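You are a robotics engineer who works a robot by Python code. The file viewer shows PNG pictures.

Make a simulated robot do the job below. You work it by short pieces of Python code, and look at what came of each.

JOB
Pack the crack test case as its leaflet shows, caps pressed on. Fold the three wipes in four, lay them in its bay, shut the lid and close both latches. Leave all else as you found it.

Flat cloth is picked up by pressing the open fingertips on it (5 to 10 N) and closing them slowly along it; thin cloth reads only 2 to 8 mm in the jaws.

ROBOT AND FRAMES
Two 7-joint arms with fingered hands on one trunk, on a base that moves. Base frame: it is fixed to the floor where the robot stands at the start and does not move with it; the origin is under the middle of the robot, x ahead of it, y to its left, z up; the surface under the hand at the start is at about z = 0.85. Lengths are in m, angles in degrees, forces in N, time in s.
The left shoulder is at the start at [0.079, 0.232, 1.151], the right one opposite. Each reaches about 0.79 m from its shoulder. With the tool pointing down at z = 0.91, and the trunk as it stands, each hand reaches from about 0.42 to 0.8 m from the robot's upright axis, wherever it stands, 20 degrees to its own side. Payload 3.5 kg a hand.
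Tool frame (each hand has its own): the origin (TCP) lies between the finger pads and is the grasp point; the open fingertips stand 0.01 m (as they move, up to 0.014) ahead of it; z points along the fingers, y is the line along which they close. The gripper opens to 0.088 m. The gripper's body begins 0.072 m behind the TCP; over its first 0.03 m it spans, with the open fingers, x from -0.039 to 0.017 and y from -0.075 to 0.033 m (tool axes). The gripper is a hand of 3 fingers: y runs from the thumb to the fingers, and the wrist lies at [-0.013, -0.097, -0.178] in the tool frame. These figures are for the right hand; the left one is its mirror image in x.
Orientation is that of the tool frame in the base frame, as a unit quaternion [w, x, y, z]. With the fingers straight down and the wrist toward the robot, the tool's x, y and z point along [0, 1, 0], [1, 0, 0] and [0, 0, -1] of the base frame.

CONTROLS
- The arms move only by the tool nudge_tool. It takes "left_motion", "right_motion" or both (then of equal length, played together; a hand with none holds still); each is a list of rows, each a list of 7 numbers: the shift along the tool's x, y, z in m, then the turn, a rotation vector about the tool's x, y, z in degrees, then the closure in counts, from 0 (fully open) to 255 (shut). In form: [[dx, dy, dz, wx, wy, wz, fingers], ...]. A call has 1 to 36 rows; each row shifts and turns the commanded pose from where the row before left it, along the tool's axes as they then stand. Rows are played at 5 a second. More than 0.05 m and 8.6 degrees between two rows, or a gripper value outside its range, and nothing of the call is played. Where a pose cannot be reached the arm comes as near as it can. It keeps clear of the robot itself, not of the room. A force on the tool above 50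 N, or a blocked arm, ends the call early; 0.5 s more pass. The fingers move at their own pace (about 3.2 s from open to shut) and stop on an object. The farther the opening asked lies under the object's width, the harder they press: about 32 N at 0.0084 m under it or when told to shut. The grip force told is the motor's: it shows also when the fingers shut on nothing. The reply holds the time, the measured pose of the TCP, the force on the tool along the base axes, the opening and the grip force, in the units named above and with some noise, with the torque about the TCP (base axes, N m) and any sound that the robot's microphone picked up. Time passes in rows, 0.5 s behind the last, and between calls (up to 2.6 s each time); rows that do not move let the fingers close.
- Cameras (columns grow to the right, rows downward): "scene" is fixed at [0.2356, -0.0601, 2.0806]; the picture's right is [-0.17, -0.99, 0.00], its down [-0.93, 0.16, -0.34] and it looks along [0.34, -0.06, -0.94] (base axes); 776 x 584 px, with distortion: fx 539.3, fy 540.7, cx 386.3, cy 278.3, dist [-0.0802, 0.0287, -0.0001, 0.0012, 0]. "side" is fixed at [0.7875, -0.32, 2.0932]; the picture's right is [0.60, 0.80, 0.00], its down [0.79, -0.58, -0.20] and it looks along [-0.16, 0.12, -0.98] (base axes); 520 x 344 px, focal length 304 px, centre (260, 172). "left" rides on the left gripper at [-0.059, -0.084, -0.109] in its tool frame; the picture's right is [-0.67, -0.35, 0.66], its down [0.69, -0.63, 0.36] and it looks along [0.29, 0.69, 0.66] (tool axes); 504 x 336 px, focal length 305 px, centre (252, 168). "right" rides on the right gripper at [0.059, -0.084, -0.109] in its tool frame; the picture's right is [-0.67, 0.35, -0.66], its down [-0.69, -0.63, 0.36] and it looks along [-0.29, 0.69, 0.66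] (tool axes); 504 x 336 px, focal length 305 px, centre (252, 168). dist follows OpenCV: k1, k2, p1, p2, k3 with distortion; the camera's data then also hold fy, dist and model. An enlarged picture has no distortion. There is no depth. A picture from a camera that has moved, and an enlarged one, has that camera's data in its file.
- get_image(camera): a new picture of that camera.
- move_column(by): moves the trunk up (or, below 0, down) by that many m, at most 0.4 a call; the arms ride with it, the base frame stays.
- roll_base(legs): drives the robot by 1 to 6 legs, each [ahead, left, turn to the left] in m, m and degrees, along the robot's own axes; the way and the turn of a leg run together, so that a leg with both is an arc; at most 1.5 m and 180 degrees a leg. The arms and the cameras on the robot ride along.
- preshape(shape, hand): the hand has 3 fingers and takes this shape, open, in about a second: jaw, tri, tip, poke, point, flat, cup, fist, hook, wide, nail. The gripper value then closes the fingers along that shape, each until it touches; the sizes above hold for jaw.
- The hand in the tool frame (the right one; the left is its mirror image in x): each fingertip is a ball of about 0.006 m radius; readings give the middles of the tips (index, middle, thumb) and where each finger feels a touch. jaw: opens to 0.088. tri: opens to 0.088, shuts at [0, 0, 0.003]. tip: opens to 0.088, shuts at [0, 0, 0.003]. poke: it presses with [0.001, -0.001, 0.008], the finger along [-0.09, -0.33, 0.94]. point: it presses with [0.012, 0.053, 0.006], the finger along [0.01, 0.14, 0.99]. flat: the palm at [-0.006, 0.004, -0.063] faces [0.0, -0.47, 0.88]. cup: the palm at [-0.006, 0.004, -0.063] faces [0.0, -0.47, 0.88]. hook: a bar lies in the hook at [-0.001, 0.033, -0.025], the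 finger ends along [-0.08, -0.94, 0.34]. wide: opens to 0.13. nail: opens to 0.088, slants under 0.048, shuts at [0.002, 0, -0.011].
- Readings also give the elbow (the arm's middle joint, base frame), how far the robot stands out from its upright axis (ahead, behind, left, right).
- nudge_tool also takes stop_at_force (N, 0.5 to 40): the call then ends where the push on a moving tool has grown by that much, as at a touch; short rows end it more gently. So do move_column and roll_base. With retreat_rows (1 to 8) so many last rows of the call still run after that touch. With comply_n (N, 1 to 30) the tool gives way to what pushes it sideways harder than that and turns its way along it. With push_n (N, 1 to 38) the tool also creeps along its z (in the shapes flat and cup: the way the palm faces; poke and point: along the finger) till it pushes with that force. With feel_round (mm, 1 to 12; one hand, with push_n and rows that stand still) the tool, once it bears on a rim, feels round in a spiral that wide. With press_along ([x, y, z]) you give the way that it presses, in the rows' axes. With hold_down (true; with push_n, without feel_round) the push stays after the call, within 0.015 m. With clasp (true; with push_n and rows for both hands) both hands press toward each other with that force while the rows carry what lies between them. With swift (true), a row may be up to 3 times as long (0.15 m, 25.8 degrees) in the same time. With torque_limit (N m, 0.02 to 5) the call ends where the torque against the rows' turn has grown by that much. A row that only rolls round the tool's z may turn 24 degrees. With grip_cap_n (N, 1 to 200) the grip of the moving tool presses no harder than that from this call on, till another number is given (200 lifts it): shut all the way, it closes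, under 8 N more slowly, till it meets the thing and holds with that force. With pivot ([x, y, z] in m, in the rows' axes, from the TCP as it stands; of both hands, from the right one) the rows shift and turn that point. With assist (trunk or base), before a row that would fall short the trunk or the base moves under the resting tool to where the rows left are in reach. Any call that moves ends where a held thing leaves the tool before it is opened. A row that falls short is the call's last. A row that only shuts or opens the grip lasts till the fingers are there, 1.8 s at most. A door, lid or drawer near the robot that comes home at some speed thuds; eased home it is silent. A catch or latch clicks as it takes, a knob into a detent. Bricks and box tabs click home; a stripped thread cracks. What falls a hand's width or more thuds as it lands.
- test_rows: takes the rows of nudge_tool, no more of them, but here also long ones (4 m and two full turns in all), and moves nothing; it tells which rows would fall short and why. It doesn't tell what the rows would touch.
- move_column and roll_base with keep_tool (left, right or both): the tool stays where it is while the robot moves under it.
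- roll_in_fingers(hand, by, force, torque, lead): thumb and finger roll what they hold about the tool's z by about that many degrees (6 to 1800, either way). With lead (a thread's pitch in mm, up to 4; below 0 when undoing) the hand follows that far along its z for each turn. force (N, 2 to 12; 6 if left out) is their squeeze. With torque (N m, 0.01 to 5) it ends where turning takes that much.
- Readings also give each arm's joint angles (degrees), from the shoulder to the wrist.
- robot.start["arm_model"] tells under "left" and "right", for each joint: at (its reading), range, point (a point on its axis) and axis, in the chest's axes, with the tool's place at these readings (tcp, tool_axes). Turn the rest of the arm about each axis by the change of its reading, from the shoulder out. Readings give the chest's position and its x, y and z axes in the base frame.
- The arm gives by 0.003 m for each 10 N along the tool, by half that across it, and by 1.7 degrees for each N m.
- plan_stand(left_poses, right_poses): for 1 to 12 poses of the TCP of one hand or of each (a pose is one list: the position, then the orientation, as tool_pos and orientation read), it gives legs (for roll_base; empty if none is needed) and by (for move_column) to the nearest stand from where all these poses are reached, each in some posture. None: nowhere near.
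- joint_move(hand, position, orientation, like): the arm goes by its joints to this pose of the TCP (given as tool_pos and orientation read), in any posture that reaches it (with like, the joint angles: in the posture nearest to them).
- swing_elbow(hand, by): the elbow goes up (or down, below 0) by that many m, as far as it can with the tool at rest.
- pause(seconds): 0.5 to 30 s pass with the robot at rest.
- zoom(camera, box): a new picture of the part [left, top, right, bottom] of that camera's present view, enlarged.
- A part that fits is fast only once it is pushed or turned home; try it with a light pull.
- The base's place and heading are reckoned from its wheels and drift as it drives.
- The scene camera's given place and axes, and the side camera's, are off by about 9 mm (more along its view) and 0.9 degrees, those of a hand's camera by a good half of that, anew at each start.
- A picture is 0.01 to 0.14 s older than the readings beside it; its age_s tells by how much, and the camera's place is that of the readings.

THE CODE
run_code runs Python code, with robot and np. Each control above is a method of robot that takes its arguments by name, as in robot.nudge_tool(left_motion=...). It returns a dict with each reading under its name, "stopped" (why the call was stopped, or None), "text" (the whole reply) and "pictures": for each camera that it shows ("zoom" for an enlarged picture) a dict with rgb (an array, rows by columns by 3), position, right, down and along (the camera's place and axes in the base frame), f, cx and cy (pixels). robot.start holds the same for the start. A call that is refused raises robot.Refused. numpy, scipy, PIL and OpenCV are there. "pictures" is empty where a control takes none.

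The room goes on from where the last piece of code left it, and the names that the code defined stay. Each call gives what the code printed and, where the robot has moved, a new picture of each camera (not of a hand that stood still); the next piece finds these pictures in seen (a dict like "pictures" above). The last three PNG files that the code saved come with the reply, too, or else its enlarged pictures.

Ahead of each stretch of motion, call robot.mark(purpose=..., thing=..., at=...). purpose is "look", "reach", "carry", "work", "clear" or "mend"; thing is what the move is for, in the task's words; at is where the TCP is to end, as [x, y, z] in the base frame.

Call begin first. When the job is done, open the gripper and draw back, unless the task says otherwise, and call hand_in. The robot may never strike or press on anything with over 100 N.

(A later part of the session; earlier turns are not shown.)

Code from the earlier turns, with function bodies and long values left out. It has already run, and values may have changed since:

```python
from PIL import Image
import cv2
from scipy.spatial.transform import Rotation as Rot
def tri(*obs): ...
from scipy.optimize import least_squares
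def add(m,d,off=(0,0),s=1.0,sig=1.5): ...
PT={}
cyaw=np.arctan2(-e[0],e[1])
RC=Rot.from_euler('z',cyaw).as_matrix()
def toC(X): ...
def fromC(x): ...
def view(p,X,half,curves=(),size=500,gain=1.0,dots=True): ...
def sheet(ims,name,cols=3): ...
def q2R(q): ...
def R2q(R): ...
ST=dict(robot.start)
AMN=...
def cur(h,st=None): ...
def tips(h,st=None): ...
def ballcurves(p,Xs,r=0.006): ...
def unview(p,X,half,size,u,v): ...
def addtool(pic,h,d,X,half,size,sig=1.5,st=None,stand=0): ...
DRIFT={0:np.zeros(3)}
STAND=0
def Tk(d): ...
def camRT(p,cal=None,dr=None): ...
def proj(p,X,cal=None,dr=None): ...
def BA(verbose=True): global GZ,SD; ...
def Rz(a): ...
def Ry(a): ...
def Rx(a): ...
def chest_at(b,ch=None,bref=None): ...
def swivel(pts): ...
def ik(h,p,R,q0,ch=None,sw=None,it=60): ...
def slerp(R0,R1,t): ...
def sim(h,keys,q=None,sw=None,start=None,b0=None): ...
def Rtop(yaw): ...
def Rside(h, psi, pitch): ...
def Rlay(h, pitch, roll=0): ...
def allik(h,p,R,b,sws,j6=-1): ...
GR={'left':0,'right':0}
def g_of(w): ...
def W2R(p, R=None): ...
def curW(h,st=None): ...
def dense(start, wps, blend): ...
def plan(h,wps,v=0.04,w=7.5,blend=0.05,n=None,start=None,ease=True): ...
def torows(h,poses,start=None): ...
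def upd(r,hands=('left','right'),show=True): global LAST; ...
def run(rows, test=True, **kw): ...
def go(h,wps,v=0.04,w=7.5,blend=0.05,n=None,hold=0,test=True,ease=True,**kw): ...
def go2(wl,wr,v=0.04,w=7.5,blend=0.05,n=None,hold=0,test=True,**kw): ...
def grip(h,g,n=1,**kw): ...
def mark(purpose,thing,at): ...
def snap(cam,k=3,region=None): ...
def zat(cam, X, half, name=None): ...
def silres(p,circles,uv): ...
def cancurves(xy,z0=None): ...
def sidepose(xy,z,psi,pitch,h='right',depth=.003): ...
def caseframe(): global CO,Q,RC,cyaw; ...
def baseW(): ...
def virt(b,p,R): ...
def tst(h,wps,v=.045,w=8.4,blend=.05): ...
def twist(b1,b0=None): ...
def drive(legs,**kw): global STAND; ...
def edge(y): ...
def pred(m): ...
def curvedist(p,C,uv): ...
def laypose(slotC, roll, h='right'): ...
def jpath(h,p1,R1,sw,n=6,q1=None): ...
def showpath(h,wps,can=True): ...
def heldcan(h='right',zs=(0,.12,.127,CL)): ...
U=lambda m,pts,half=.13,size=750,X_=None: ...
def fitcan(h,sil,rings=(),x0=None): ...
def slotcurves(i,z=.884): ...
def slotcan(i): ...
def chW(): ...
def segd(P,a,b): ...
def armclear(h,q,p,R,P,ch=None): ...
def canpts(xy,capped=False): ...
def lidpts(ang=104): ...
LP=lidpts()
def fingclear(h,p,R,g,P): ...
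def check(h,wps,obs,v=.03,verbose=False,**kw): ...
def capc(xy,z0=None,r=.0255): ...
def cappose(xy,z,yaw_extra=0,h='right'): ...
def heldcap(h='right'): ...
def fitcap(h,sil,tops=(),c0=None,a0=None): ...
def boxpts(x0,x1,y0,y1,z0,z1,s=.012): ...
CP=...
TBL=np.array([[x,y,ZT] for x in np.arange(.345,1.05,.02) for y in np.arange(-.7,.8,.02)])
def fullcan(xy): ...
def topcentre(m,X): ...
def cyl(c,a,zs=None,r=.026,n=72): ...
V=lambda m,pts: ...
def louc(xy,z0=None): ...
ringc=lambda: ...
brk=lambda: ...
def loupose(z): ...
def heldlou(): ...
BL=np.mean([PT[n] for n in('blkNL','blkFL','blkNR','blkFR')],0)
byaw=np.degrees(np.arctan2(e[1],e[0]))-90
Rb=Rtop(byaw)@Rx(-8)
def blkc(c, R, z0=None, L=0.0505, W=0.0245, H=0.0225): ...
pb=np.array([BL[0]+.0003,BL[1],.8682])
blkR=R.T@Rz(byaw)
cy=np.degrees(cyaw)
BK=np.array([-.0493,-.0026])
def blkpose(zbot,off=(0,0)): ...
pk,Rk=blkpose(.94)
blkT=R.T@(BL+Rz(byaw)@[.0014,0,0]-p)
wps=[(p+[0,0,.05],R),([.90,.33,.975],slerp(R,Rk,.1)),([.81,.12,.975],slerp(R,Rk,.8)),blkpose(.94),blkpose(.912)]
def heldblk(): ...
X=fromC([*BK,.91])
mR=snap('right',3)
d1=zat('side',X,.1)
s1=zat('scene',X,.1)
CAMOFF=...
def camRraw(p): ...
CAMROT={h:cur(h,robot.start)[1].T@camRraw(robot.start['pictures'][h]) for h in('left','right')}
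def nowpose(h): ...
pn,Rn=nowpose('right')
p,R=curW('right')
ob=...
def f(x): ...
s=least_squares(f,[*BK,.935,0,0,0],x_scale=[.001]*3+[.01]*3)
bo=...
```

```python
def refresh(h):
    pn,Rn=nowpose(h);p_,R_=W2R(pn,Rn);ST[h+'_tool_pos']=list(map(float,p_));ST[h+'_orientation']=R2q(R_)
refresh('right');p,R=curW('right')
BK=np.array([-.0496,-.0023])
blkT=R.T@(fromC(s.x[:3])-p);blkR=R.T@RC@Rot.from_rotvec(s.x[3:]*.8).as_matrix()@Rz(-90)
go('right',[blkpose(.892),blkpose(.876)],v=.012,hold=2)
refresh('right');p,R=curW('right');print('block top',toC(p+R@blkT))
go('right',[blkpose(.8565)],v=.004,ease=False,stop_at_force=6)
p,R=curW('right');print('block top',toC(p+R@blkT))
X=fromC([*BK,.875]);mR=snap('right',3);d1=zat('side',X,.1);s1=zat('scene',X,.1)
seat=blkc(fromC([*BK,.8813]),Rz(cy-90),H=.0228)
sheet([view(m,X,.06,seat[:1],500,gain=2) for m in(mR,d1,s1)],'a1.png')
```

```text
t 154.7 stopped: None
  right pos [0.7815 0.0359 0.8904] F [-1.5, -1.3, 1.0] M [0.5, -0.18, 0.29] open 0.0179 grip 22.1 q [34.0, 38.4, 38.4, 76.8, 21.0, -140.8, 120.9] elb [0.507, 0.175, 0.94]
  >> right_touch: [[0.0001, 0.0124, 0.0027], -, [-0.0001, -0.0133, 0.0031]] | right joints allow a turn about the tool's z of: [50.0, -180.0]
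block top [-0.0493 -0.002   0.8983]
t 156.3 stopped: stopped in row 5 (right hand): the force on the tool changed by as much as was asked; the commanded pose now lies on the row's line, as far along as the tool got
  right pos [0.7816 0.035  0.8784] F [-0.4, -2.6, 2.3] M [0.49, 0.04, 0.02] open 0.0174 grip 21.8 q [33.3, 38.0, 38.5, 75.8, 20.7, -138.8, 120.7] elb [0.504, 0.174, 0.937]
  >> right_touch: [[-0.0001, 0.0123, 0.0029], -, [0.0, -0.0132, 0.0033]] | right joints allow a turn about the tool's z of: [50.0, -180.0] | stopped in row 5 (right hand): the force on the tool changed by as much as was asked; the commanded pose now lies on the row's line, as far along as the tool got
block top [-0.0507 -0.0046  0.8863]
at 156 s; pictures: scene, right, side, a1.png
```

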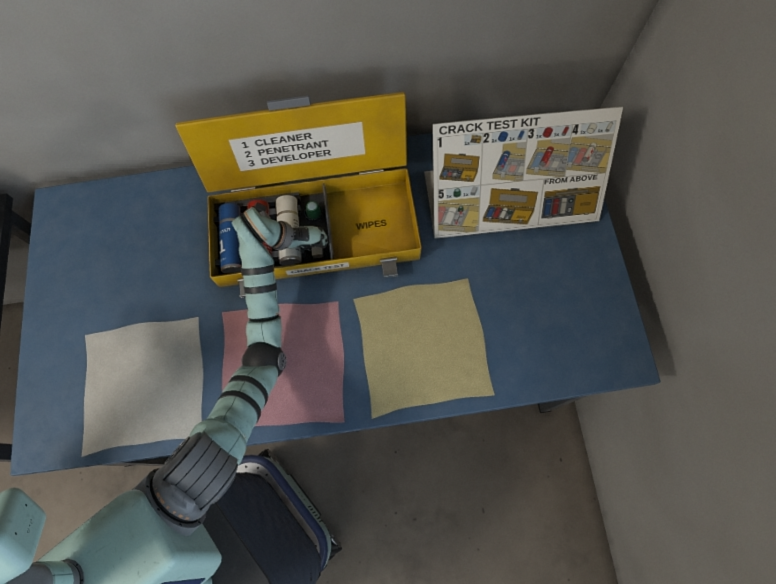

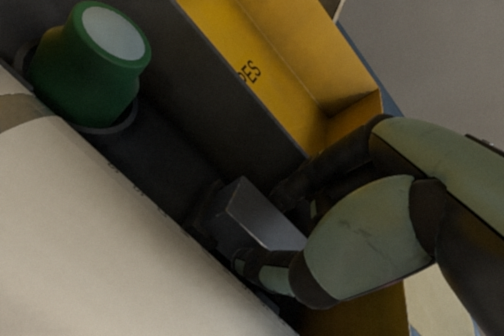

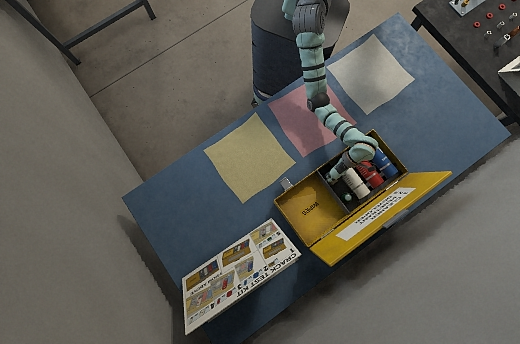

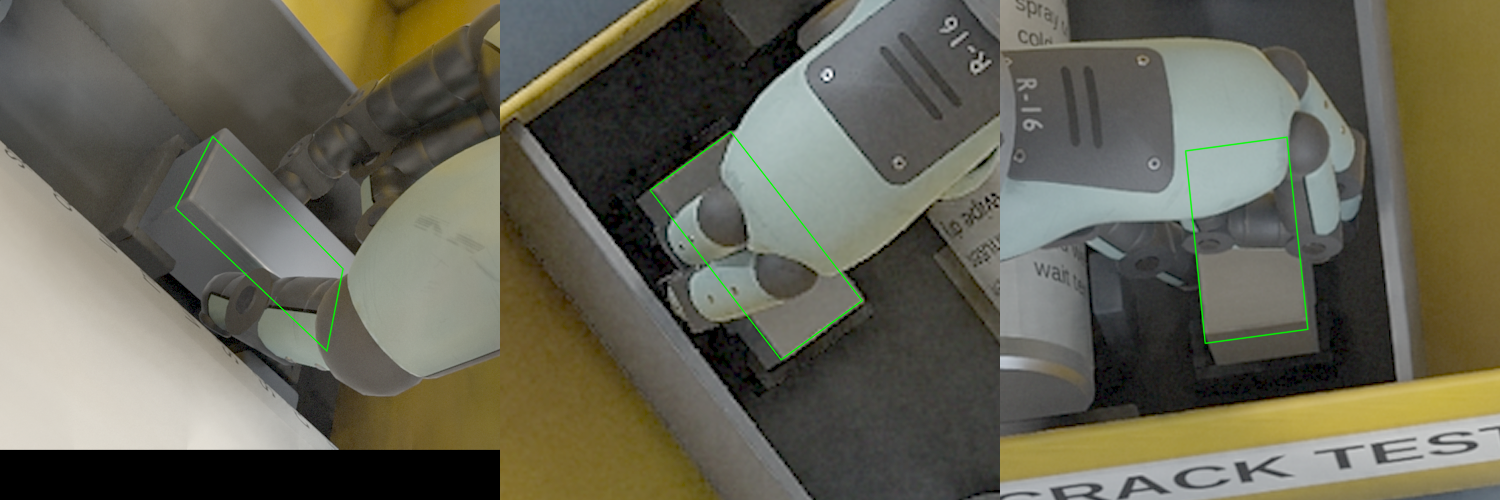

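```python
mark('clear','grey block',curW('right')[0]+[0,0,.07])
grip('right',g_of(.031),n=3);print(ST['right_fingertips'])
mR=snap('right',3);d1=zat('side',X,.1);s1=zat('scene',X,.1)
sheet([view(m,X,.06,seat[:1],500,gain=2.4) for m in(mR,d1,s1)],'a1.png')
```

```text
t 158.4 stopped: None
  right pos [0.7809 0.0351 0.8813] F [-2.2, -2.6, 7.4] M [0.43, 0.0, 0.04] open 0.0276 grip 0.1 q [33.5, 38.1, 38.5, 75.8, 20.7, -138.9, 120.7] elb [0.504, 0.174, 0.938]
  >> right_touch: [[0.0032, 0.0357, -0.0207], -, [-0.0001, -0.0285, -0.0085]] | right joints allow a turn about the tool's z of: [50.0, -180.0]
[[0.0004, 0.0192, 0.0028], [-0.0074, -0.0038, -0.0398], [-0.0002, -0.0173, 0.002]]
at 158 s; pictures: scene, right, side, a1.png
```

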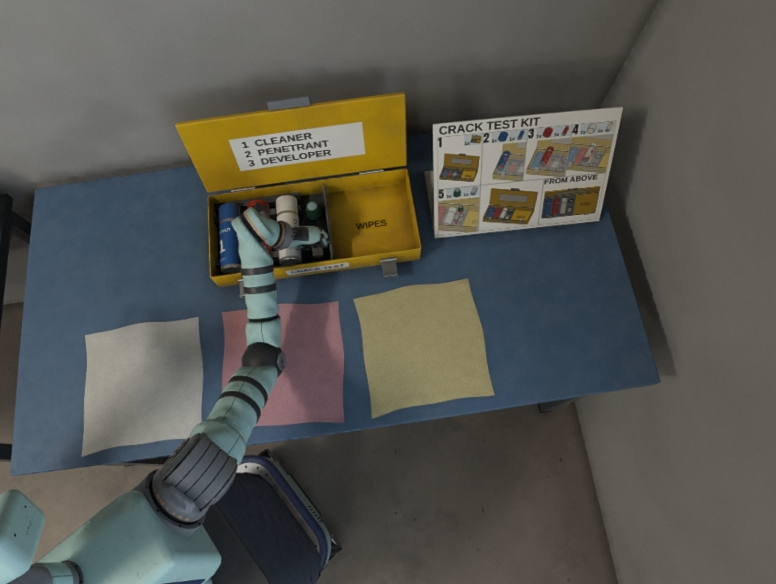

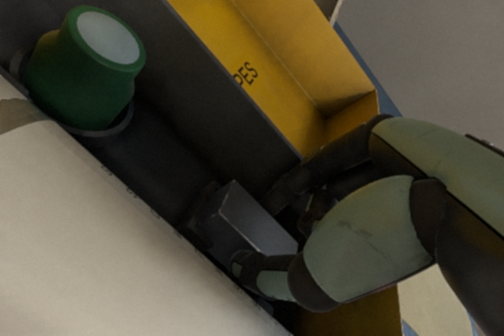

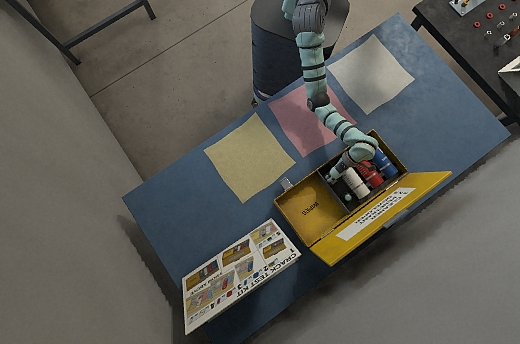

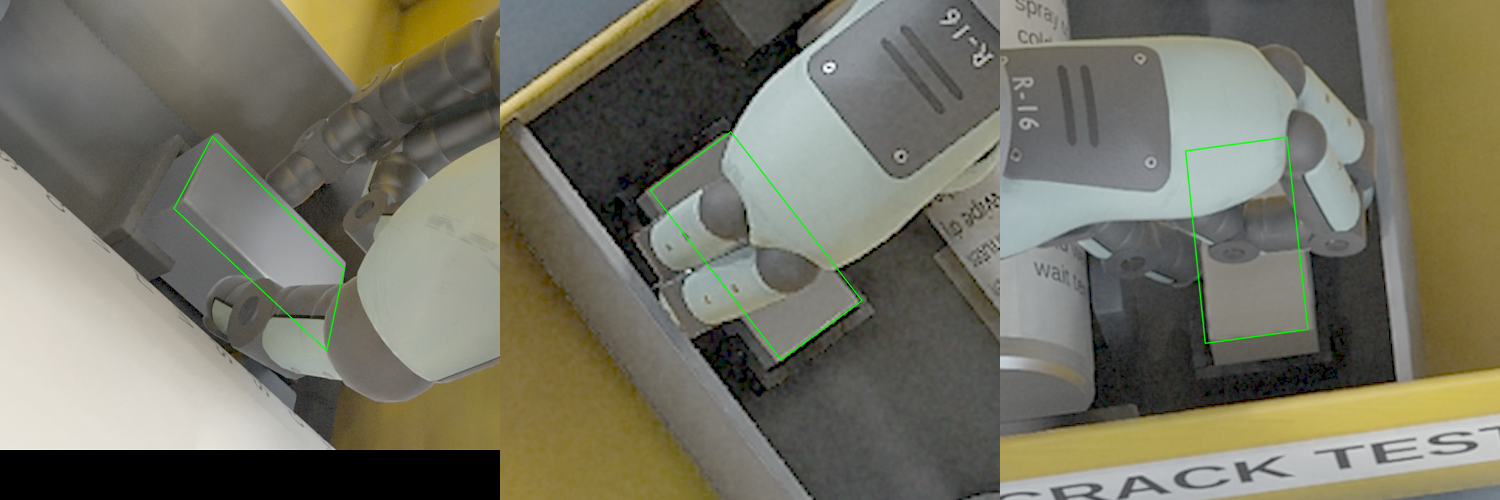

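```python
refresh('right');p,R=curW('right')
go('right',[(p+[0,0,.025],R),(p+[0,0,.06],R),(p+[-.05,0,.13],Rz(15)@R)],v=.025,blend=.03)
mark('reach','white wipe',[.41,.487,.857])
upd(robot.preshape(shape='jaw',hand='right'),['right']);GR['right']=0
X=fromC([0,.1,.88]);s1=zat('scene',X,.17);d1=zat('side',X,.17)
SF=[.04,.425,0]
drive([twist(SF)])
mL=snap('left',3);Image.fromarray(mL['rgb']).save('a1.png');pred(mL)
s1=zat('scene',X,.17);d1=zat('side',X,.17)
sheet([view(m,X,.17,[],750,gain=1.6) for m in(s1,d1)],'a2.png',2)
```

```text
t 160.5 stopped: None
  right pos [0.7314 0.0354 1.0082] F [0.1, -0.5, 1.2] M [0.24, -0.07, -0.13] open 0.0315 grip 0.0 q [40.9, 35.5, 50.6, 101.3, 19.5, -152.0, 91.4] elb [0.524, 0.201, 0.949]
  >> right joints allow a turn about the tool's z of: [90.0, -170.0]
t 161.4 stopped: None
  right pos [0.7314 0.0353 1.0083] F [0.2, -0.4, 1.2] M [0.22, -0.07, -0.13] open 0.0858 grip 0.0 q [40.9, 35.5, 50.5, 101.3, 19.5, -152.0, 91.5] elb [0.524, 0.201, 0.949]
t 163.8 stopped: None
  left pos [0.5247 0.4515 1.1441] F [0.3, -2.1, 1.3] M [0.18, 0.14, 0.2] open 0.0876 grip 0.1 q [111.9, 46.5, -63.2, 105.6, 116.8, -120.0, 122.5] elb [0.391, 0.741, 1.26]
  right pos [ 0.3691 -0.235   1.0085] F [-0.7, 0.1, 2.0] M [0.26, -0.01, 0.08] open 0.0824 grip 0.0 q [40.9, 35.5, 50.6, 101.3, 19.5, -152.0, 91.5] elb [0.275, 0.016, 0.949]
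base [0.0389 0.4253 0.0161] chest [0.0593, 0.4246, 1.1356] [0.55, 0.25, 0.38, 0.72]
{'capR': [817, 274], 'loupe': [1391, 432], 'nozR': [749, 295], 'pFL': [1362, 355], 't1BL': [1161, 180], 't1BR': [1235, 109], 't1TL': [1086, 133], 't1TR': [1151, 67], 't2BL': [1274, 72], 't2TL': [1186, 33], 'tableFL': [520, 506], 'wFL': [822, 817], 'wFR': [1255, 451], 'blkFL': [873, 181], 'blkFR': [932, 128], 'blkNL': [884, 200], 'blkNR': [944, 146]}
at 164 s; pictures: scene, right, left, side, a1.png, a2.png
```

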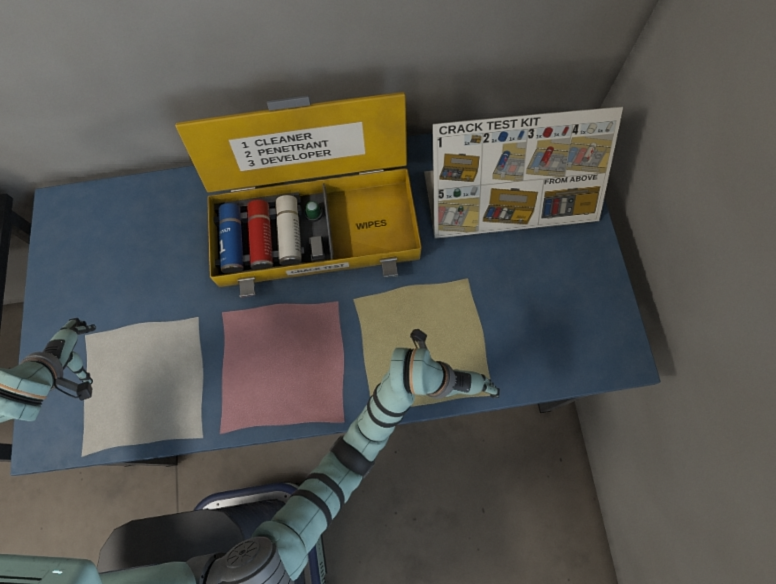

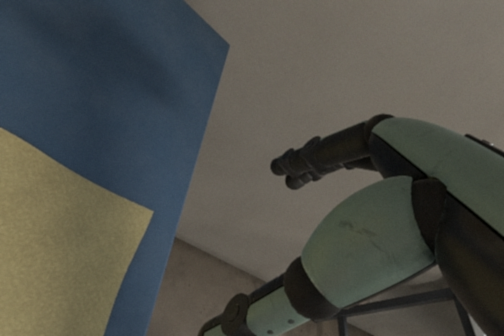

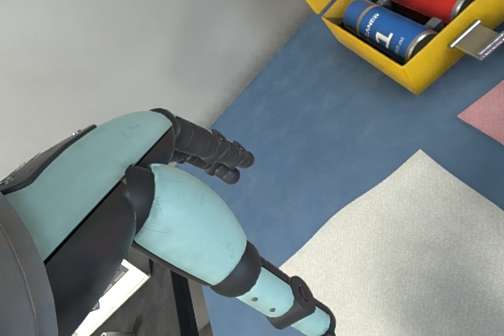

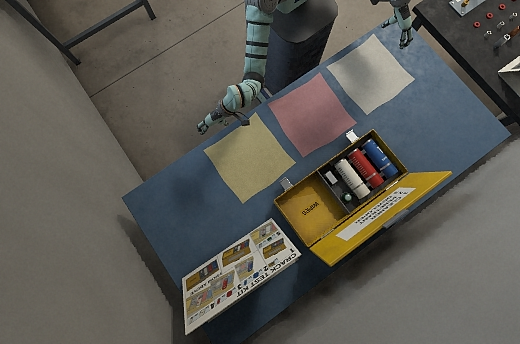

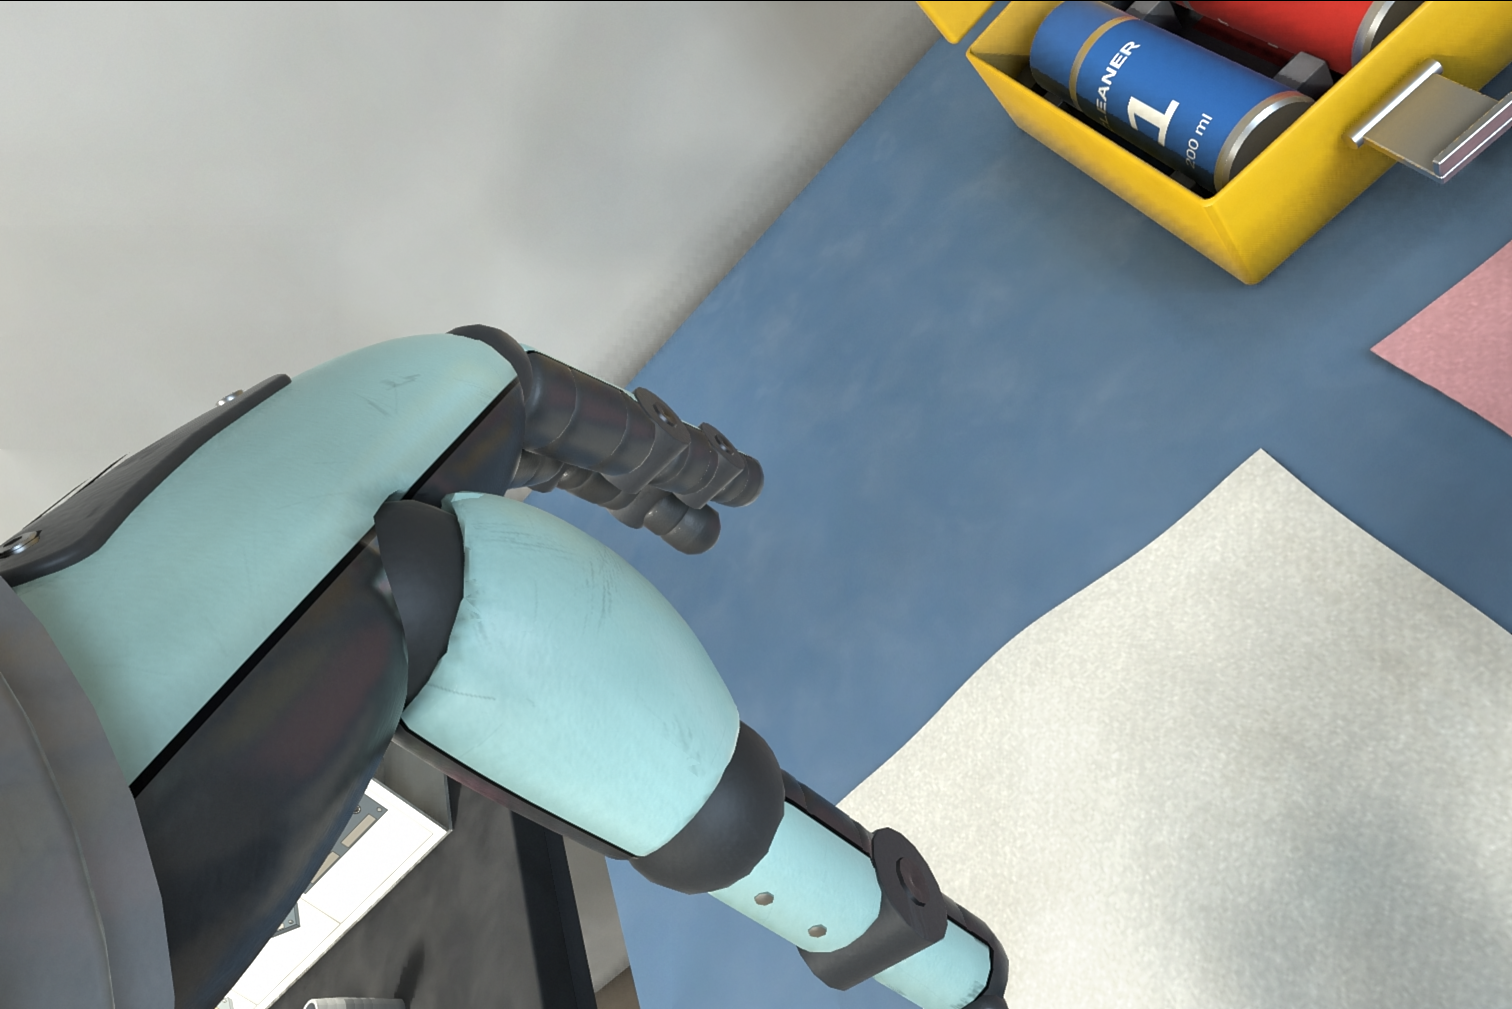

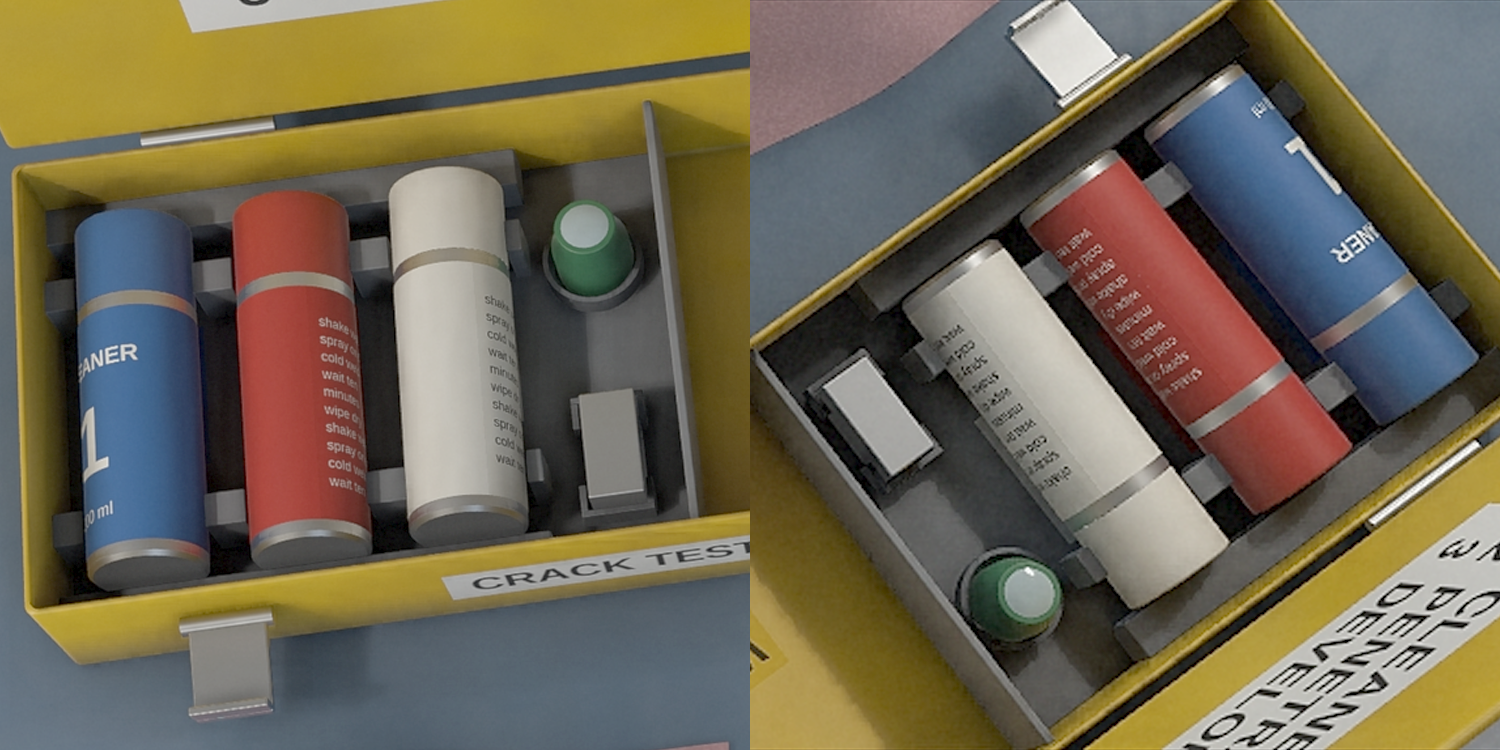

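```python
mR=snap('right',3)
add(mL,dict(wFR=(1261,449),pFL=(1370,350)))
add(mR,dict(yNR=(461,633),tableNR=(688,136)),sig=2)
BA(False);caseframe();print(DRIFT[STAND][:2]*1000,np.degrees(DRIFT[STAND][2]),baseW())
def topview(m,x0,x1,y0,y1,z=.853,s=1500,grid=.05,marks=(),gain=1.3):
    xs=x1-(np.arange(int((x1-x0)*s))+.5)/s;ys=y1-(np.arange(int((y1-y0)*s))+.5)/s
    P=np.stack([*np.meshgrid(xs,ys,indexing='ij'),np.full((len(xs),len(ys)),z)],-1)
    uv=proj(m,P.reshape(-1,3)).reshape(len(xs),len(ys),2).astype(np.float32)-.5
    im=cv2.remap(m['rgb'],uv[...,0],uv[...,1],cv2.INTER_CUBIC)
    im=np.ascontiguousarray((255*(im/255.)**(1/gain)).astype(np.uint8))
    if grid:
        for x in np.arange(np.ceil(x0/grid)*grid,x1,grid):
            r=int((x1-x)*s);cv2.line(im,(0,r),(10,r),(255,255,0),1);cv2.putText(im,'%.2f'%x,(12,r+4),0,.4,(255,255,0),1)
            for y in np.arange(np.ceil(y0/grid)*grid,y1,grid): cv2.drawMarker(im,(int((y1-y)*s),r),(0,0,0),cv2.MARKER_CROSS,5,1)
        for y in np.arange(np.ceil(y0/grid)*grid,y1,grid):
            c=int((y1-y)*s);cv2.putText(im,'%.2f'%y,(c-14,12),0,.4,(255,255,0),1)
    for q in marks: cv2.drawMarker(im,(int((y1-q[1])*s),int((x1-q[0])*s)),(255,0,255),cv2.MARKER_TILTED_CROSS,12,2)
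    return im
def look(c,half=.2,z=.853,s=1800,marks=(),name='a1.png',cams=('scene','side')):
    X=np.array([c[0],c[1],z]);ms=[zat(k,X,half*(1.25 if k=='scene' else 1.4)) for k in cams]
    sheet([topview(m,c[0]-half,c[0]+half,c[1]-half,c[1]+half,z,s,marks=marks) for m in ms],name,len(ms));return ms
WC={k:np.array([PT[k+n] for n in('FL','FR','NR','NL')]) for k in 'wpy'}
for k in WC: print(k,WC[k][:,:2].round(4).tolist(),WC[k].mean(0))
cw=WC['w'].mean(0)
look(cw,.2,marks=[cw])
pN=np.array([.405,cw[1]+.001,.858]);pF=np.array([.645,cw[1]-.001,.858])
sim('right',[('hover',pN+[0,0,.08],Rtop(90),None),('pinch',pN,Rtop(90),None),('lift',pN+[0,0,.15],Rtop(90),None),('lay',pN+[0,-.13,.01],Rtop(90)@Rx(-20),None)])
sim('left',[('hover',pF+[0,0,.08],Rtop(-90),None),('pinch',pF,Rtop(-90),None),('lift',pF+[0,0,.15],Rtop(-90),None),('lay',pF+[0,-.13,.01],Rtop(-90)@Rx(20),None)])
```

```text
CO [0.8334 0.0381 0.    ] -1.5554620884904728
[ 4.4783 -0.5185] 0.7584403115762371 [0.0393 0.4268 0.1584]
w [[0.6651, 0.6246], [0.6642, 0.3438], [0.3812, 0.349], [0.3818, 0.6295]] [0.5231 0.4867 0.8519]
p [[0.6658, 0.2858], [0.645, 0.0055], [0.3635, 0.031], [0.3834, 0.3106]] [0.5144 0.1582 0.852 ]
y [[0.6446, -0.0309], [0.6488, -0.3119], [0.3656, -0.3114], [0.3615, -0.0305]] [ 0.5051 -0.1712  0.852 ]
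hover        [170. -23. 147. 117. -68. -99. 172.] err 0.620 marg 0 sw 111 elb [0.19 0.44 1.32] wr [0.419 0.261 1.315]
pinch        [170. -23. 147. 126. -68. -86. 172.] err 0.663 marg 0 sw 112 elb [0.19 0.44 1.32] wr [0.392 0.234 1.291]
lift         [ 170.  -23.  147.  108.  -68. -111.  172.] err 0.655 marg 0 sw 109 elb [0.19 0.44 1.32] wr [0.44  0.293 1.338]
lay          [149.   3. 147. 127. -68. -90. 172.] err 0.589 marg 0 sw 133 elb [0.31 0.32 1.35] wr [0.406 0.105 1.186]
hover        [  76.   27.  -34.   55.  117. -102.  -25.] err 0.000 marg 39 sw 51 elb [0.41 0.71 1.06] wr [0.658 0.583 1.116]
pinch        [ 71.  23. -34.  50. 110. -95. -35.] err 0.000 marg 46 sw 49 elb [0.39 0.7  1.02] wr [0.658 0.583 1.036]
lift         [  83.   29.  -33.   55.  123. -109.  -18.] err 0.000 marg 41 sw 52 elb [0.41 0.71 1.1 ] wr [0.658 0.583 1.186]
lay          [ 98.  -7. -28.   2.  82. -88. -39.] err 0.030 marg 0 sw -137 elb [0.38 0.51 1.12] wr [0.639 0.397 1.069]
at 164 s; pictures: a1.png
```

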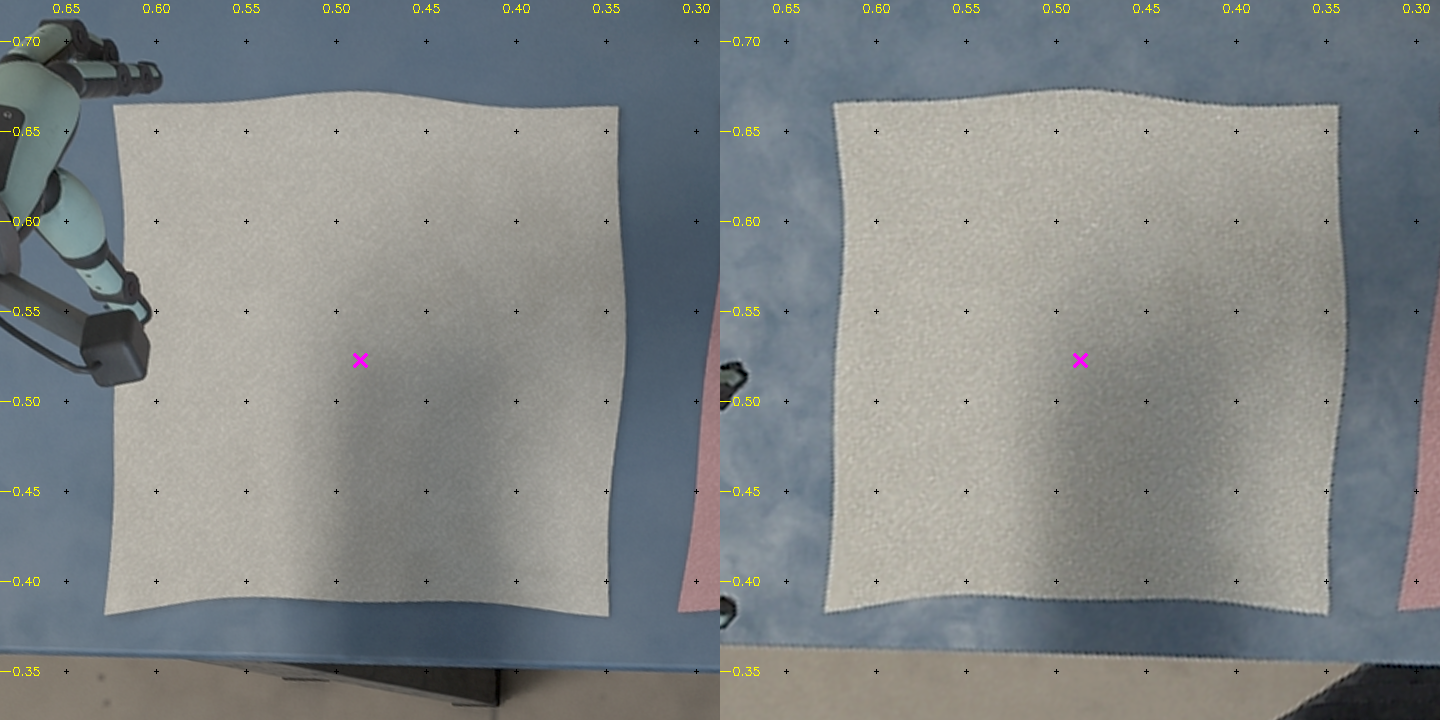

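```python
def simpath(h,wps,q=None,start=None,obs=None,every=4,v=.03):
    P=plan(h,wps,v=v,w=6,ease=False,start=start);q=np.array(ST[h+'_joint angles'] if q is None else q,float);ch=chW()
    for i,(pp,RR,g) in enumerate(P):
        q,ep,er,pts=ik(h,pp,RR,q,ch)
        if i%every==every-1 or i==len(P)-1: print(h[0],np.round(pp,3),np.round(q),'e%.3f'%ep,'elb',np.round(pts[3],2),'sw %.0f'%swivel(pts))
    return q
def tiltW(R,a): return Rx(a)@R     # lean about the world's x
RN=Rtop(90);RF=Ry(-10)@Rtop(-90);print(RF[:,2],tiltW(RF,15)[:,2])
pN=np.array([.411,.486,.86]);pF=np.array([.650,.483,.86])
def foldpath(p0,R,sgn,tilt=15,back=.04,run_=.145):
    return [(p0+[0,-sgn*back*.3,.05],R),(p0+[0,-sgn*back,.125],R),(p0+[0,sgn*(-back+.03),.112],R),(p0+[0,sgn*(-back+run_-.02),.018],tiltW(R,-sgn*tilt)),(p0+[0,sgn*(-back+run_),.005],tiltW(R,-sgn*tilt))]
p,R=curW('right')
wr=[([.42,0,1.02],Rtop(-40)),([.42,.25,1.0],Rtop(35)),(pN+[0,0,.07],RN,g_of(.06)),(pN,RN)]
wl=[(pF+[0,0,.08],RF,g_of(.06)),(pF,RF)]
simpath('right',wr+foldpath(pN,RN,-1));simpath('left',wl+foldpath(pF,RF,-1))
print(tst('right',wr),tst('left',wl+foldpath(pF,RF,-1)))
```

```text
[ 0.1736  0.     -0.9848] [ 0.1736  0.2549 -0.9513]
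r [ 0.388 -0.15   1.013] [  44.   24.   50.  119.   30. -161.   77.] e0.000 elb [0.3  0.07 0.93] sw 10
r [ 0.406 -0.068  1.017] [  55.   10.   54.  131.   30. -164.   54.] e0.000 elb [0.34 0.16 0.94] sw 26
r [0.419 0.013 1.019] [  69.   -5.   60.  139.   25. -164.   28.] e0.000 elb [0.37 0.25 0.98] sw 43
r [0.42  0.092 1.013] [  81.  -20.   69.  144.   22. -164.    4.] e0.006 elb [0.36 0.34 1.03] sw 58
r [0.42  0.171 1.006] [  94.  -23.   80.  144.   19. -164.  -15.] e0.051 elb [0.36 0.37 1.08] sw 69
r [0.42  0.252 0.998] [ 126.  -23.  117.  144.   -5. -139.  -57.] e0.073 elb [0.33 0.4  1.2 ] sw 96
r [0.416 0.351 0.97 ] [ 158.  -23.  147.  139.  -24. -113.  -88.] e0.119 elb [0.24 0.44 1.3 ] sw 114
r [0.412 0.453 0.94 ] [ 163.  -23.  147.  134.  -16. -123.  -89.] e0.223 elb [0.22 0.44 1.31] sw 114
r [0.411 0.497 0.902] [ 162.  -23.  147.  134.  -10. -124.  -92.] e0.288 elb [0.22 0.44 1.31] sw 114
r [0.411 0.489 0.965] [ 168.  -23.  147.  129.  -14. -129.  -83.] e0.235 elb [0.2  0.44 1.32] sw 113
r [0.411 0.405 0.882] [ 135.  -23.  147.  125.   -1. -138. -100.] e0.140 elb [0.31 0.42 1.22] sw 112
r [0.411 0.381 0.865] [ 128.  -23.  147.  123.   -1. -139. -104.] e0.109 elb [0.33 0.41 1.2 ] sw 112
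l [0.558 0.462 1.09 ] [  92.   45.  -51.  106.   99. -108.   86.] e0.000 elb [0.4  0.77 1.17] sw 78
l [0.591 0.469 1.036] [ 79.  41. -43.  99.  93. -94.  45.] e0.000 elb [0.39 0.77 1.1 ] sw 66
l [0.624 0.477 0.983] [ 73.  36. -38.  84. 100. -88.   3.] e0.000 elb [0.39 0.76 1.06] sw 59
l [0.65  0.483 0.902] [ 70.  28. -36.  64. 106. -89. -32.] e0.000 elb [0.39 0.73 1.03] sw 53
l [0.65  0.512 0.956] [ 73.  33. -34.  68. 113. -95. -28.] e0.000 elb [0.39 0.75 1.06] sw 54
l [0.65  0.445 0.924] [ 78.  23. -42.  60. 103. -92. -24.] e0.000 elb [0.41 0.69 1.06] sw 57
l [0.65  0.378 0.865] [ 84.   7. -47.  39.  94. -85. -30.] e0.000 elb [0.4  0.6  1.07] sw 58
[25] right hand would fall short: row 11, 12, 13, 14, 15, 16, 17, 18, 19, 20, 21 (row 11: the arm would meet the robot's body; short by 0.015 m and 4.0 degrees; another posture of the arm reaches the last pose) [19] every row is in reach
at 164 s; pictures: scene, side
```

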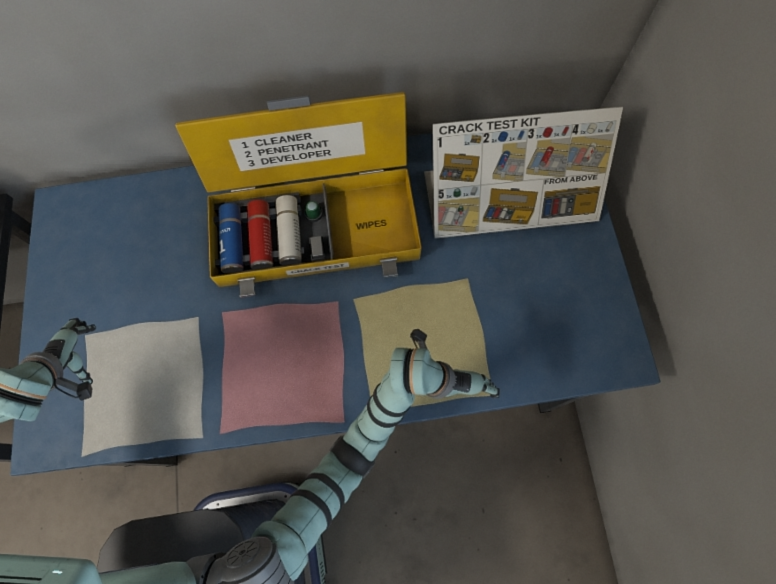

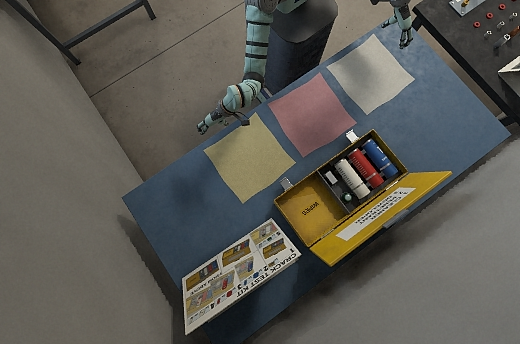

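```python
import inspect
from PIL import Image
m=snap('scene',2);Image.fromarray(m['rgb']).save('a2.png')
ms=look((0.55,0.45),0.3)
```

```text
at 164 s; pictures: a2.png
```

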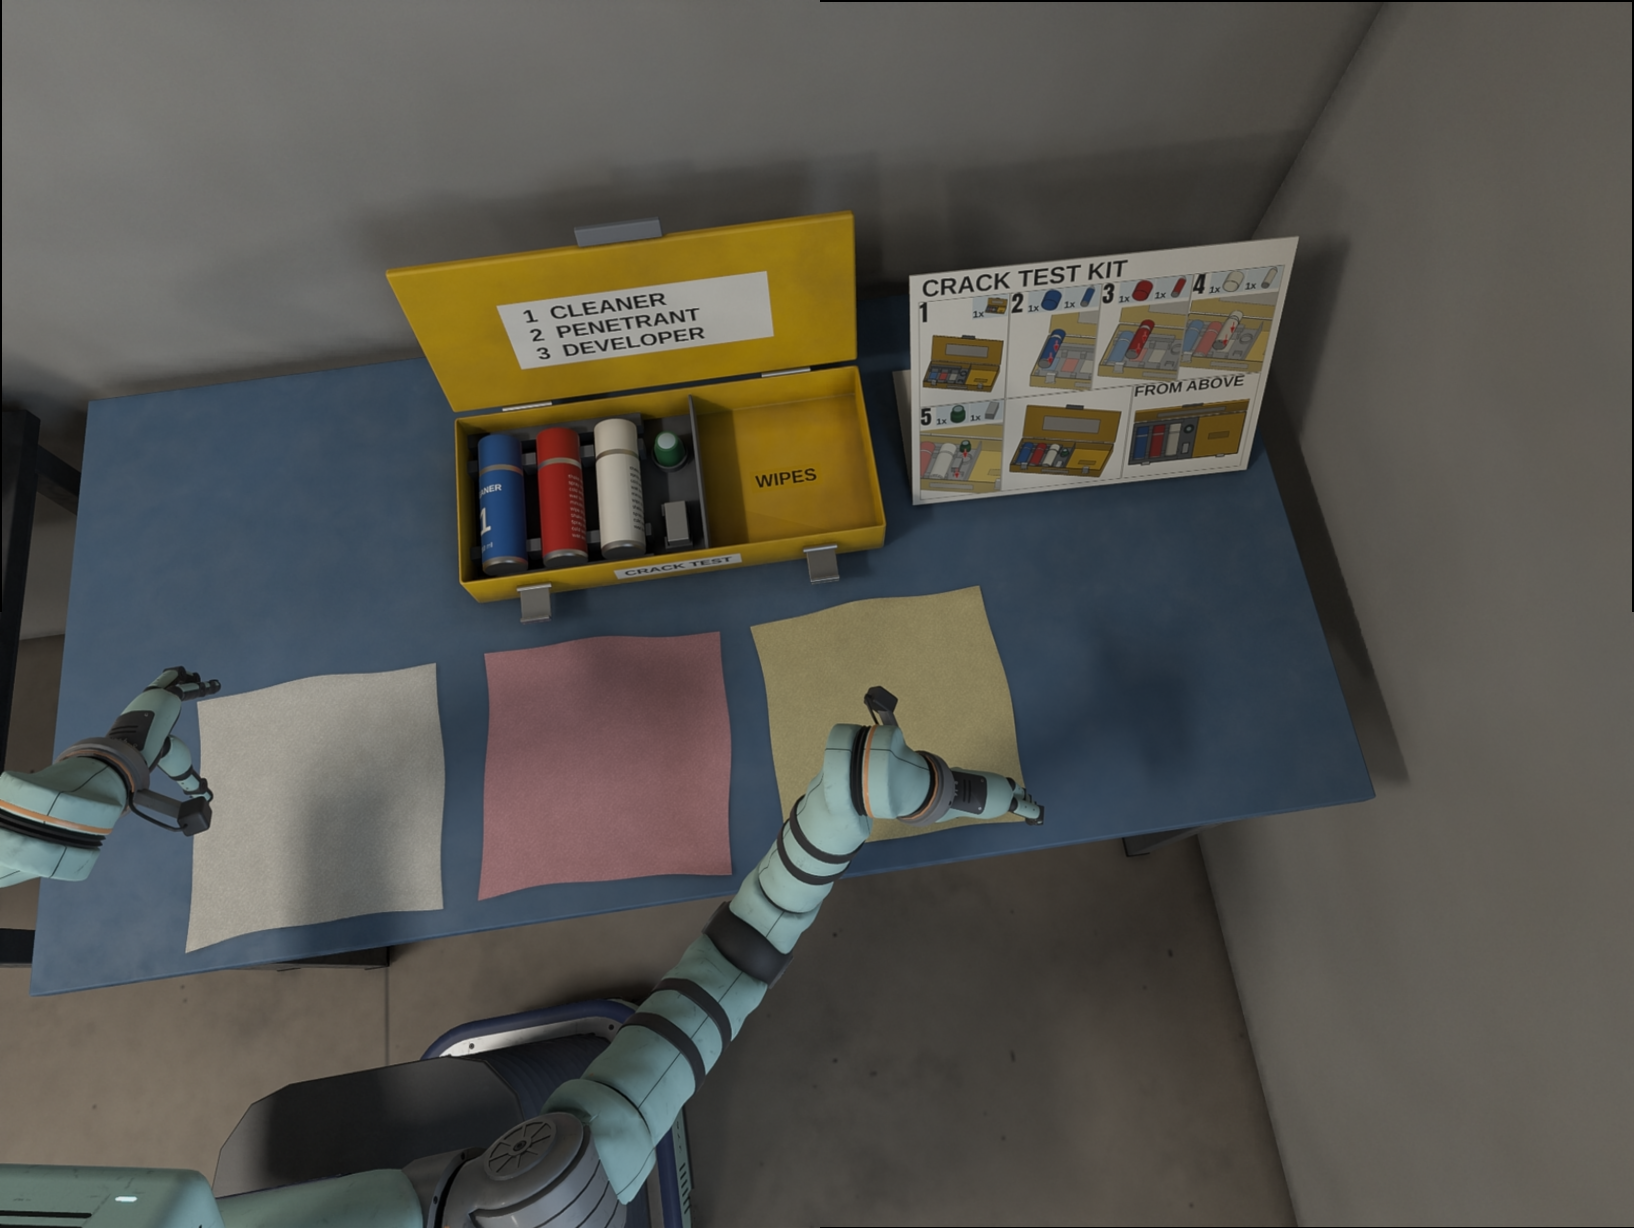

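```python
print(curW('right'),ST['right_joint angles'],ST['right_elbow'])
print(AMN['right']['rng'])
print(pN,pF,RN,RF)
for sw in(-40,-60,-80,-100):
    for q1 in ([100,46,63,106,-117,-120,-30],[41,35,51,101,20,-152,91],[70,46,0,106,0,-120,0]):
        q,ep,er,pts=ik('right',pN+[0,0,.05],RN,q1,chW(),sw,it=200);print(sw,np.round(q),round(ep,4),round(er,1),np.round(pts[3],2),np.round(pts[5],2))
```

```text
(array([ 0.3712, -0.2327,  1.0085]), array([[ 0.9579, -0.2839, -0.0429],
       [-0.2869, -0.9522, -0.1049],
       [-0.011 ,  0.1128, -0.9936]])) [40.9, 35.5, 50.6, 101.3, 19.5, -152.0, 91.5] [0.275, 0.016, 0.949]
[[ -66.  170.]
 [ -23.  147.]
 [-147.  147.]
 [   2.  144.]
 [-164.  164.]
 [-164.  164.]
 [-172.  172.]]
[0.411 0.486 0.86 ] [0.65  0.483 0.86 ] [[-1.  0.  0.]
 [ 0.  1.  0.]
 [ 0.  0. -1.]] [[ 0.9848  0.      0.1736]
 [ 0.     -1.      0.    ]
 [ 0.1736  0.     -0.9848]]
-40 [  53.   17.  -39.  113.   95. -109.   23.] 0.0 0.0 [0.34 0.16 0.94] [0.42 0.39 1.09]
-40 [  53.   17.  -39.  113.   95. -109.   23.] 0.0 0.0 [0.34 0.16 0.94] [0.42 0.39 1.09]
-40 [  53.   17.  -39.  113.   95. -109.   23.] 0.0 0.0 [0.34 0.16 0.94] [0.42 0.39 1.09]
-60 [  68.   40.  -39.   94. -164.  -96.   -2.] 0.2733 77.2 [0.38 0.07 1.05] [0.55 0.28 1.14]
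-60 [ 64.  29. -52. 113.  95. -88.  21.] 0.0 0.0 [0.37 0.12 1.  ] [0.42 0.39 1.09]
-60 [ 64.  29. -52. 113.  95. -88.  21.] 0.0 0.0 [0.37 0.12 1.  ] [0.42 0.39 1.09]
-80 [  83.   44.  -60.   93. -164.  -76.   -7.] 0.2493 73.5 [0.4  0.08 1.12] [0.55 0.32 1.15]
-80 [ 78.  37. -68. 114.  95. -67.  19.] 0.0 0.0 [0.4  0.1  1.07] [0.42 0.39 1.09]
-80 [ 78.  37. -68. 114.  95. -67.  19.] 0.0001 0.0 [0.4  0.1  1.07] [0.42 0.39 1.09]
-100 [  99.   43.  -83.   95. -164.  -55.  -12.] 0.203 69.2 [0.41 0.11 1.18] [0.52 0.36 1.14]
-100 [ 95.  41. -86. 114.  96. -46.  16.] 0.0 0.0 [0.41 0.11 1.16] [0.42 0.39 1.09]
-100 [ 95.  41. -86. 114.  96. -46.  16.] 0.0 0.0 [0.41 0.11 1.16] [0.42 0.39 1.09]
at 164 s; pictures: none, as the robot has not moved
```

```python
pr,Rr=curW('right')
opts={
 'A':[([.40,-.2,1.08],Rtop(-50)),([.46,-.05,1.08],Rtop(0)),([.45,.25,1.02],Rtop(50)),(pN+[0,0,.06],RN)],
 'B':[([.37,-.23,1.12],Rtop(-60)),([.45,-.1,1.12],Rtop(10)),([.45,.25,1.05],Rtop(70)),(pN+[0,0,.06],RN)],
 'C':[([.42,-.2,1.05],Rtop(-20)),([.46,0,1.05],Rtop(45)),([.45,.25,1.0],Rtop(80)),(pN+[0,0,.06],RN)],
}
for k,w_ in opts.items():
    print(k,tst('right',w_));simpath('right',w_,every=5)
w_=jpath('right',pN+[0,0,.06],RN,-70,n=8,q1=[64,29,-52,113,95,-88,21])
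for x in w_: print(np.round(x[0],3),np.round(x[1][:,2],2))
print(tst('right',w_))
```

```text
A [26] right hand would fall short: row 16, 17, 18, 19, 20, 21, 22, 23, 24, 25, 26 (row 16: the arm would meet the robot's body; short by 0.011 m and 2.0 degrees; another posture of the arm reaches the last pose)
r [ 0.386 -0.216  1.046] [  46.   37.   55.  107.   39. -157.   70.] e0.000 elb [0.29 0.01 0.97] sw 9
r [ 0.404 -0.19   1.078] [  65.   34.   66.  106.   42. -164.   38.] e0.000 elb [0.36 0.05 1.03] sw 35
r [ 0.438 -0.105  1.08 ] [  88.   21.   78.  112.   25. -164.    1.] e0.000 elb [0.41 0.15 1.11] sw 63
r [0.458 0.011 1.068] [ 104.    4.   89.  121.   11. -164.  -28.] e0.000 elb [0.41 0.25 1.16] sw 81
r [0.453 0.156 1.039] [ 114.  -19.   99.  133.    8. -164.  -41.] e0.000 elb [0.36 0.37 1.17] sw 85
r [0.442 0.298 1.   ] [ 152.  -23.  147.  132.  -34. -112.  -90.] e0.023 elb [0.26 0.43 1.28] sw 113
r [0.42  0.432 0.943] [ 159.  -23.  147.  131.  -19. -121.  -90.] e0.193 elb [0.24 0.44 1.3 ] sw 114
r [0.411 0.486 0.92 ] [ 163.  -23.  147.  132.  -13. -125.  -91.] e0.263 elb [0.22 0.44 1.31] sw 114
B [28] right hand would fall short: row 18, 19, 20, 21, 22, 23, 24, 25, 26, 27, 28 (row 18: the arm would meet the robot's body; short by 0.011 m and 2.0 degrees; another posture of the arm reaches the last pose)
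r [ 0.37  -0.231  1.078] [  51.   42.   58.  104.   39. -161.   67.] e0.000 elb [0.31 0.   1.  ] sw 14
r [ 0.384 -0.208  1.12 ] [  74.   40.   68.  101.   34. -164.   31.] e0.000 elb [0.37 0.04 1.08] sw 43
r [ 0.417 -0.153  1.12 ] [  93.   32.   78.  102.   22. -164.   -2.] e0.000 elb [0.41 0.1  1.15] sw 68
r [ 0.448 -0.088  1.117] [ 108.   26.   89.  101.    7. -164.  -30.] e0.000 elb [0.41 0.15 1.22] sw 87
r [0.45  0.054 1.089] [ 120.    5.  100.  118.   -6. -164.  -53.] e0.000 elb [0.4  0.27 1.24] sw 97
r [0.45  0.198 1.06 ] [ 129.  -17.  112.  125.   -7. -164.  -61.] e0.000 elb [0.34 0.38 1.23] sw 97
r [0.436 0.333 1.004] [ 153.  -23.  147.  126.  -34. -122.  -93.] e0.038 elb [0.26 0.43 1.28] sw 113
r [0.415 0.46  0.934] [ 161.  -23.  147.  130.  -17. -124.  -91.] e0.223 elb [0.23 0.44 1.3 ] sw 113
r [0.411 0.486 0.92 ] [ 163.  -23.  147.  132.  -13. -125.  -91.] e0.263 elb [0.22 0.44 1.31] sw 114
C [30] right hand would fall short: row 21, 22, 23, 24, 25, 26, 27, 28, 29, 30 (row 21: the arm would meet the robot's body; short by 0.022 m and 3.0 degrees; another posture of the arm reaches the last pose)
r [ 0.388 -0.221  1.023] [  39.   37.   54.  107.   40. -151.   70.] e0.000 elb [0.27 0.01 0.95] sw 3
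r [ 0.405 -0.21   1.037] [  45.   38.   62.  105.   61. -159.   51.] e0.000 elb [0.29 0.01 0.97] sw 14
r [ 0.422 -0.188  1.049] [  76.   34.   81.   99.   41. -164.    4.] e0.000 elb [0.38 0.07 1.07] sw 56
r [ 0.44  -0.099  1.05 ] [ 100.   25.   95.  104.   14. -164.  -36.] e0.000 elb [0.42 0.14 1.17] sw 84
r [ 0.458 -0.002  1.048] [ 113.   15.  104.  107.   -4. -164.  -61.] e0.000 elb [0.41 0.21 1.22] sw 98
r [0.454 0.145 1.021] [ 120.   -8.  113.  120.   -7. -164.  -73.] e0.000 elb [0.38 0.33 1.21] sw 98
r [0.443 0.29  0.986] [ 142.  -23.  143.  123.  -33. -129. -100.] e0.001 elb [0.29 0.42 1.25] sw 111
r [0.42  0.43  0.939] [ 156.  -23.  147.  127.  -21. -123.  -94.] e0.179 elb [0.25 0.43 1.29] sw 113
r [0.411 0.486 0.92 ] [ 163.  -23.  147.  132.  -13. -125.  -91.] e0.263 elb [0.22 0.44 1.31] sw 114
goal q [ 72.  33. -58. 114.  97. -78.  21.] 1.6857450650535953e-05 0.0018864561308053762
[ 0.487 -0.175  1.042] [ 0.09 -0.19 -0.98]
[ 0.581 -0.079  1.07 ] [ 0.22 -0.21 -0.95]
[0.639 0.044 1.085] [ 0.32 -0.18 -0.93]
[0.655 0.176 1.08 ] [ 0.37 -0.11 -0.92]
[0.631 0.298 1.057] [ 0.36 -0.04 -0.93]
[0.574 0.396 1.017] [ 0.29  0.02 -0.96]
[0.496 0.459 0.969] [ 0.16  0.03 -0.99]
[0.411 0.486 0.92 ] [ 0.  0. -1.]
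[24] every row is in reach
at 164 s; pictures: scene, side
```

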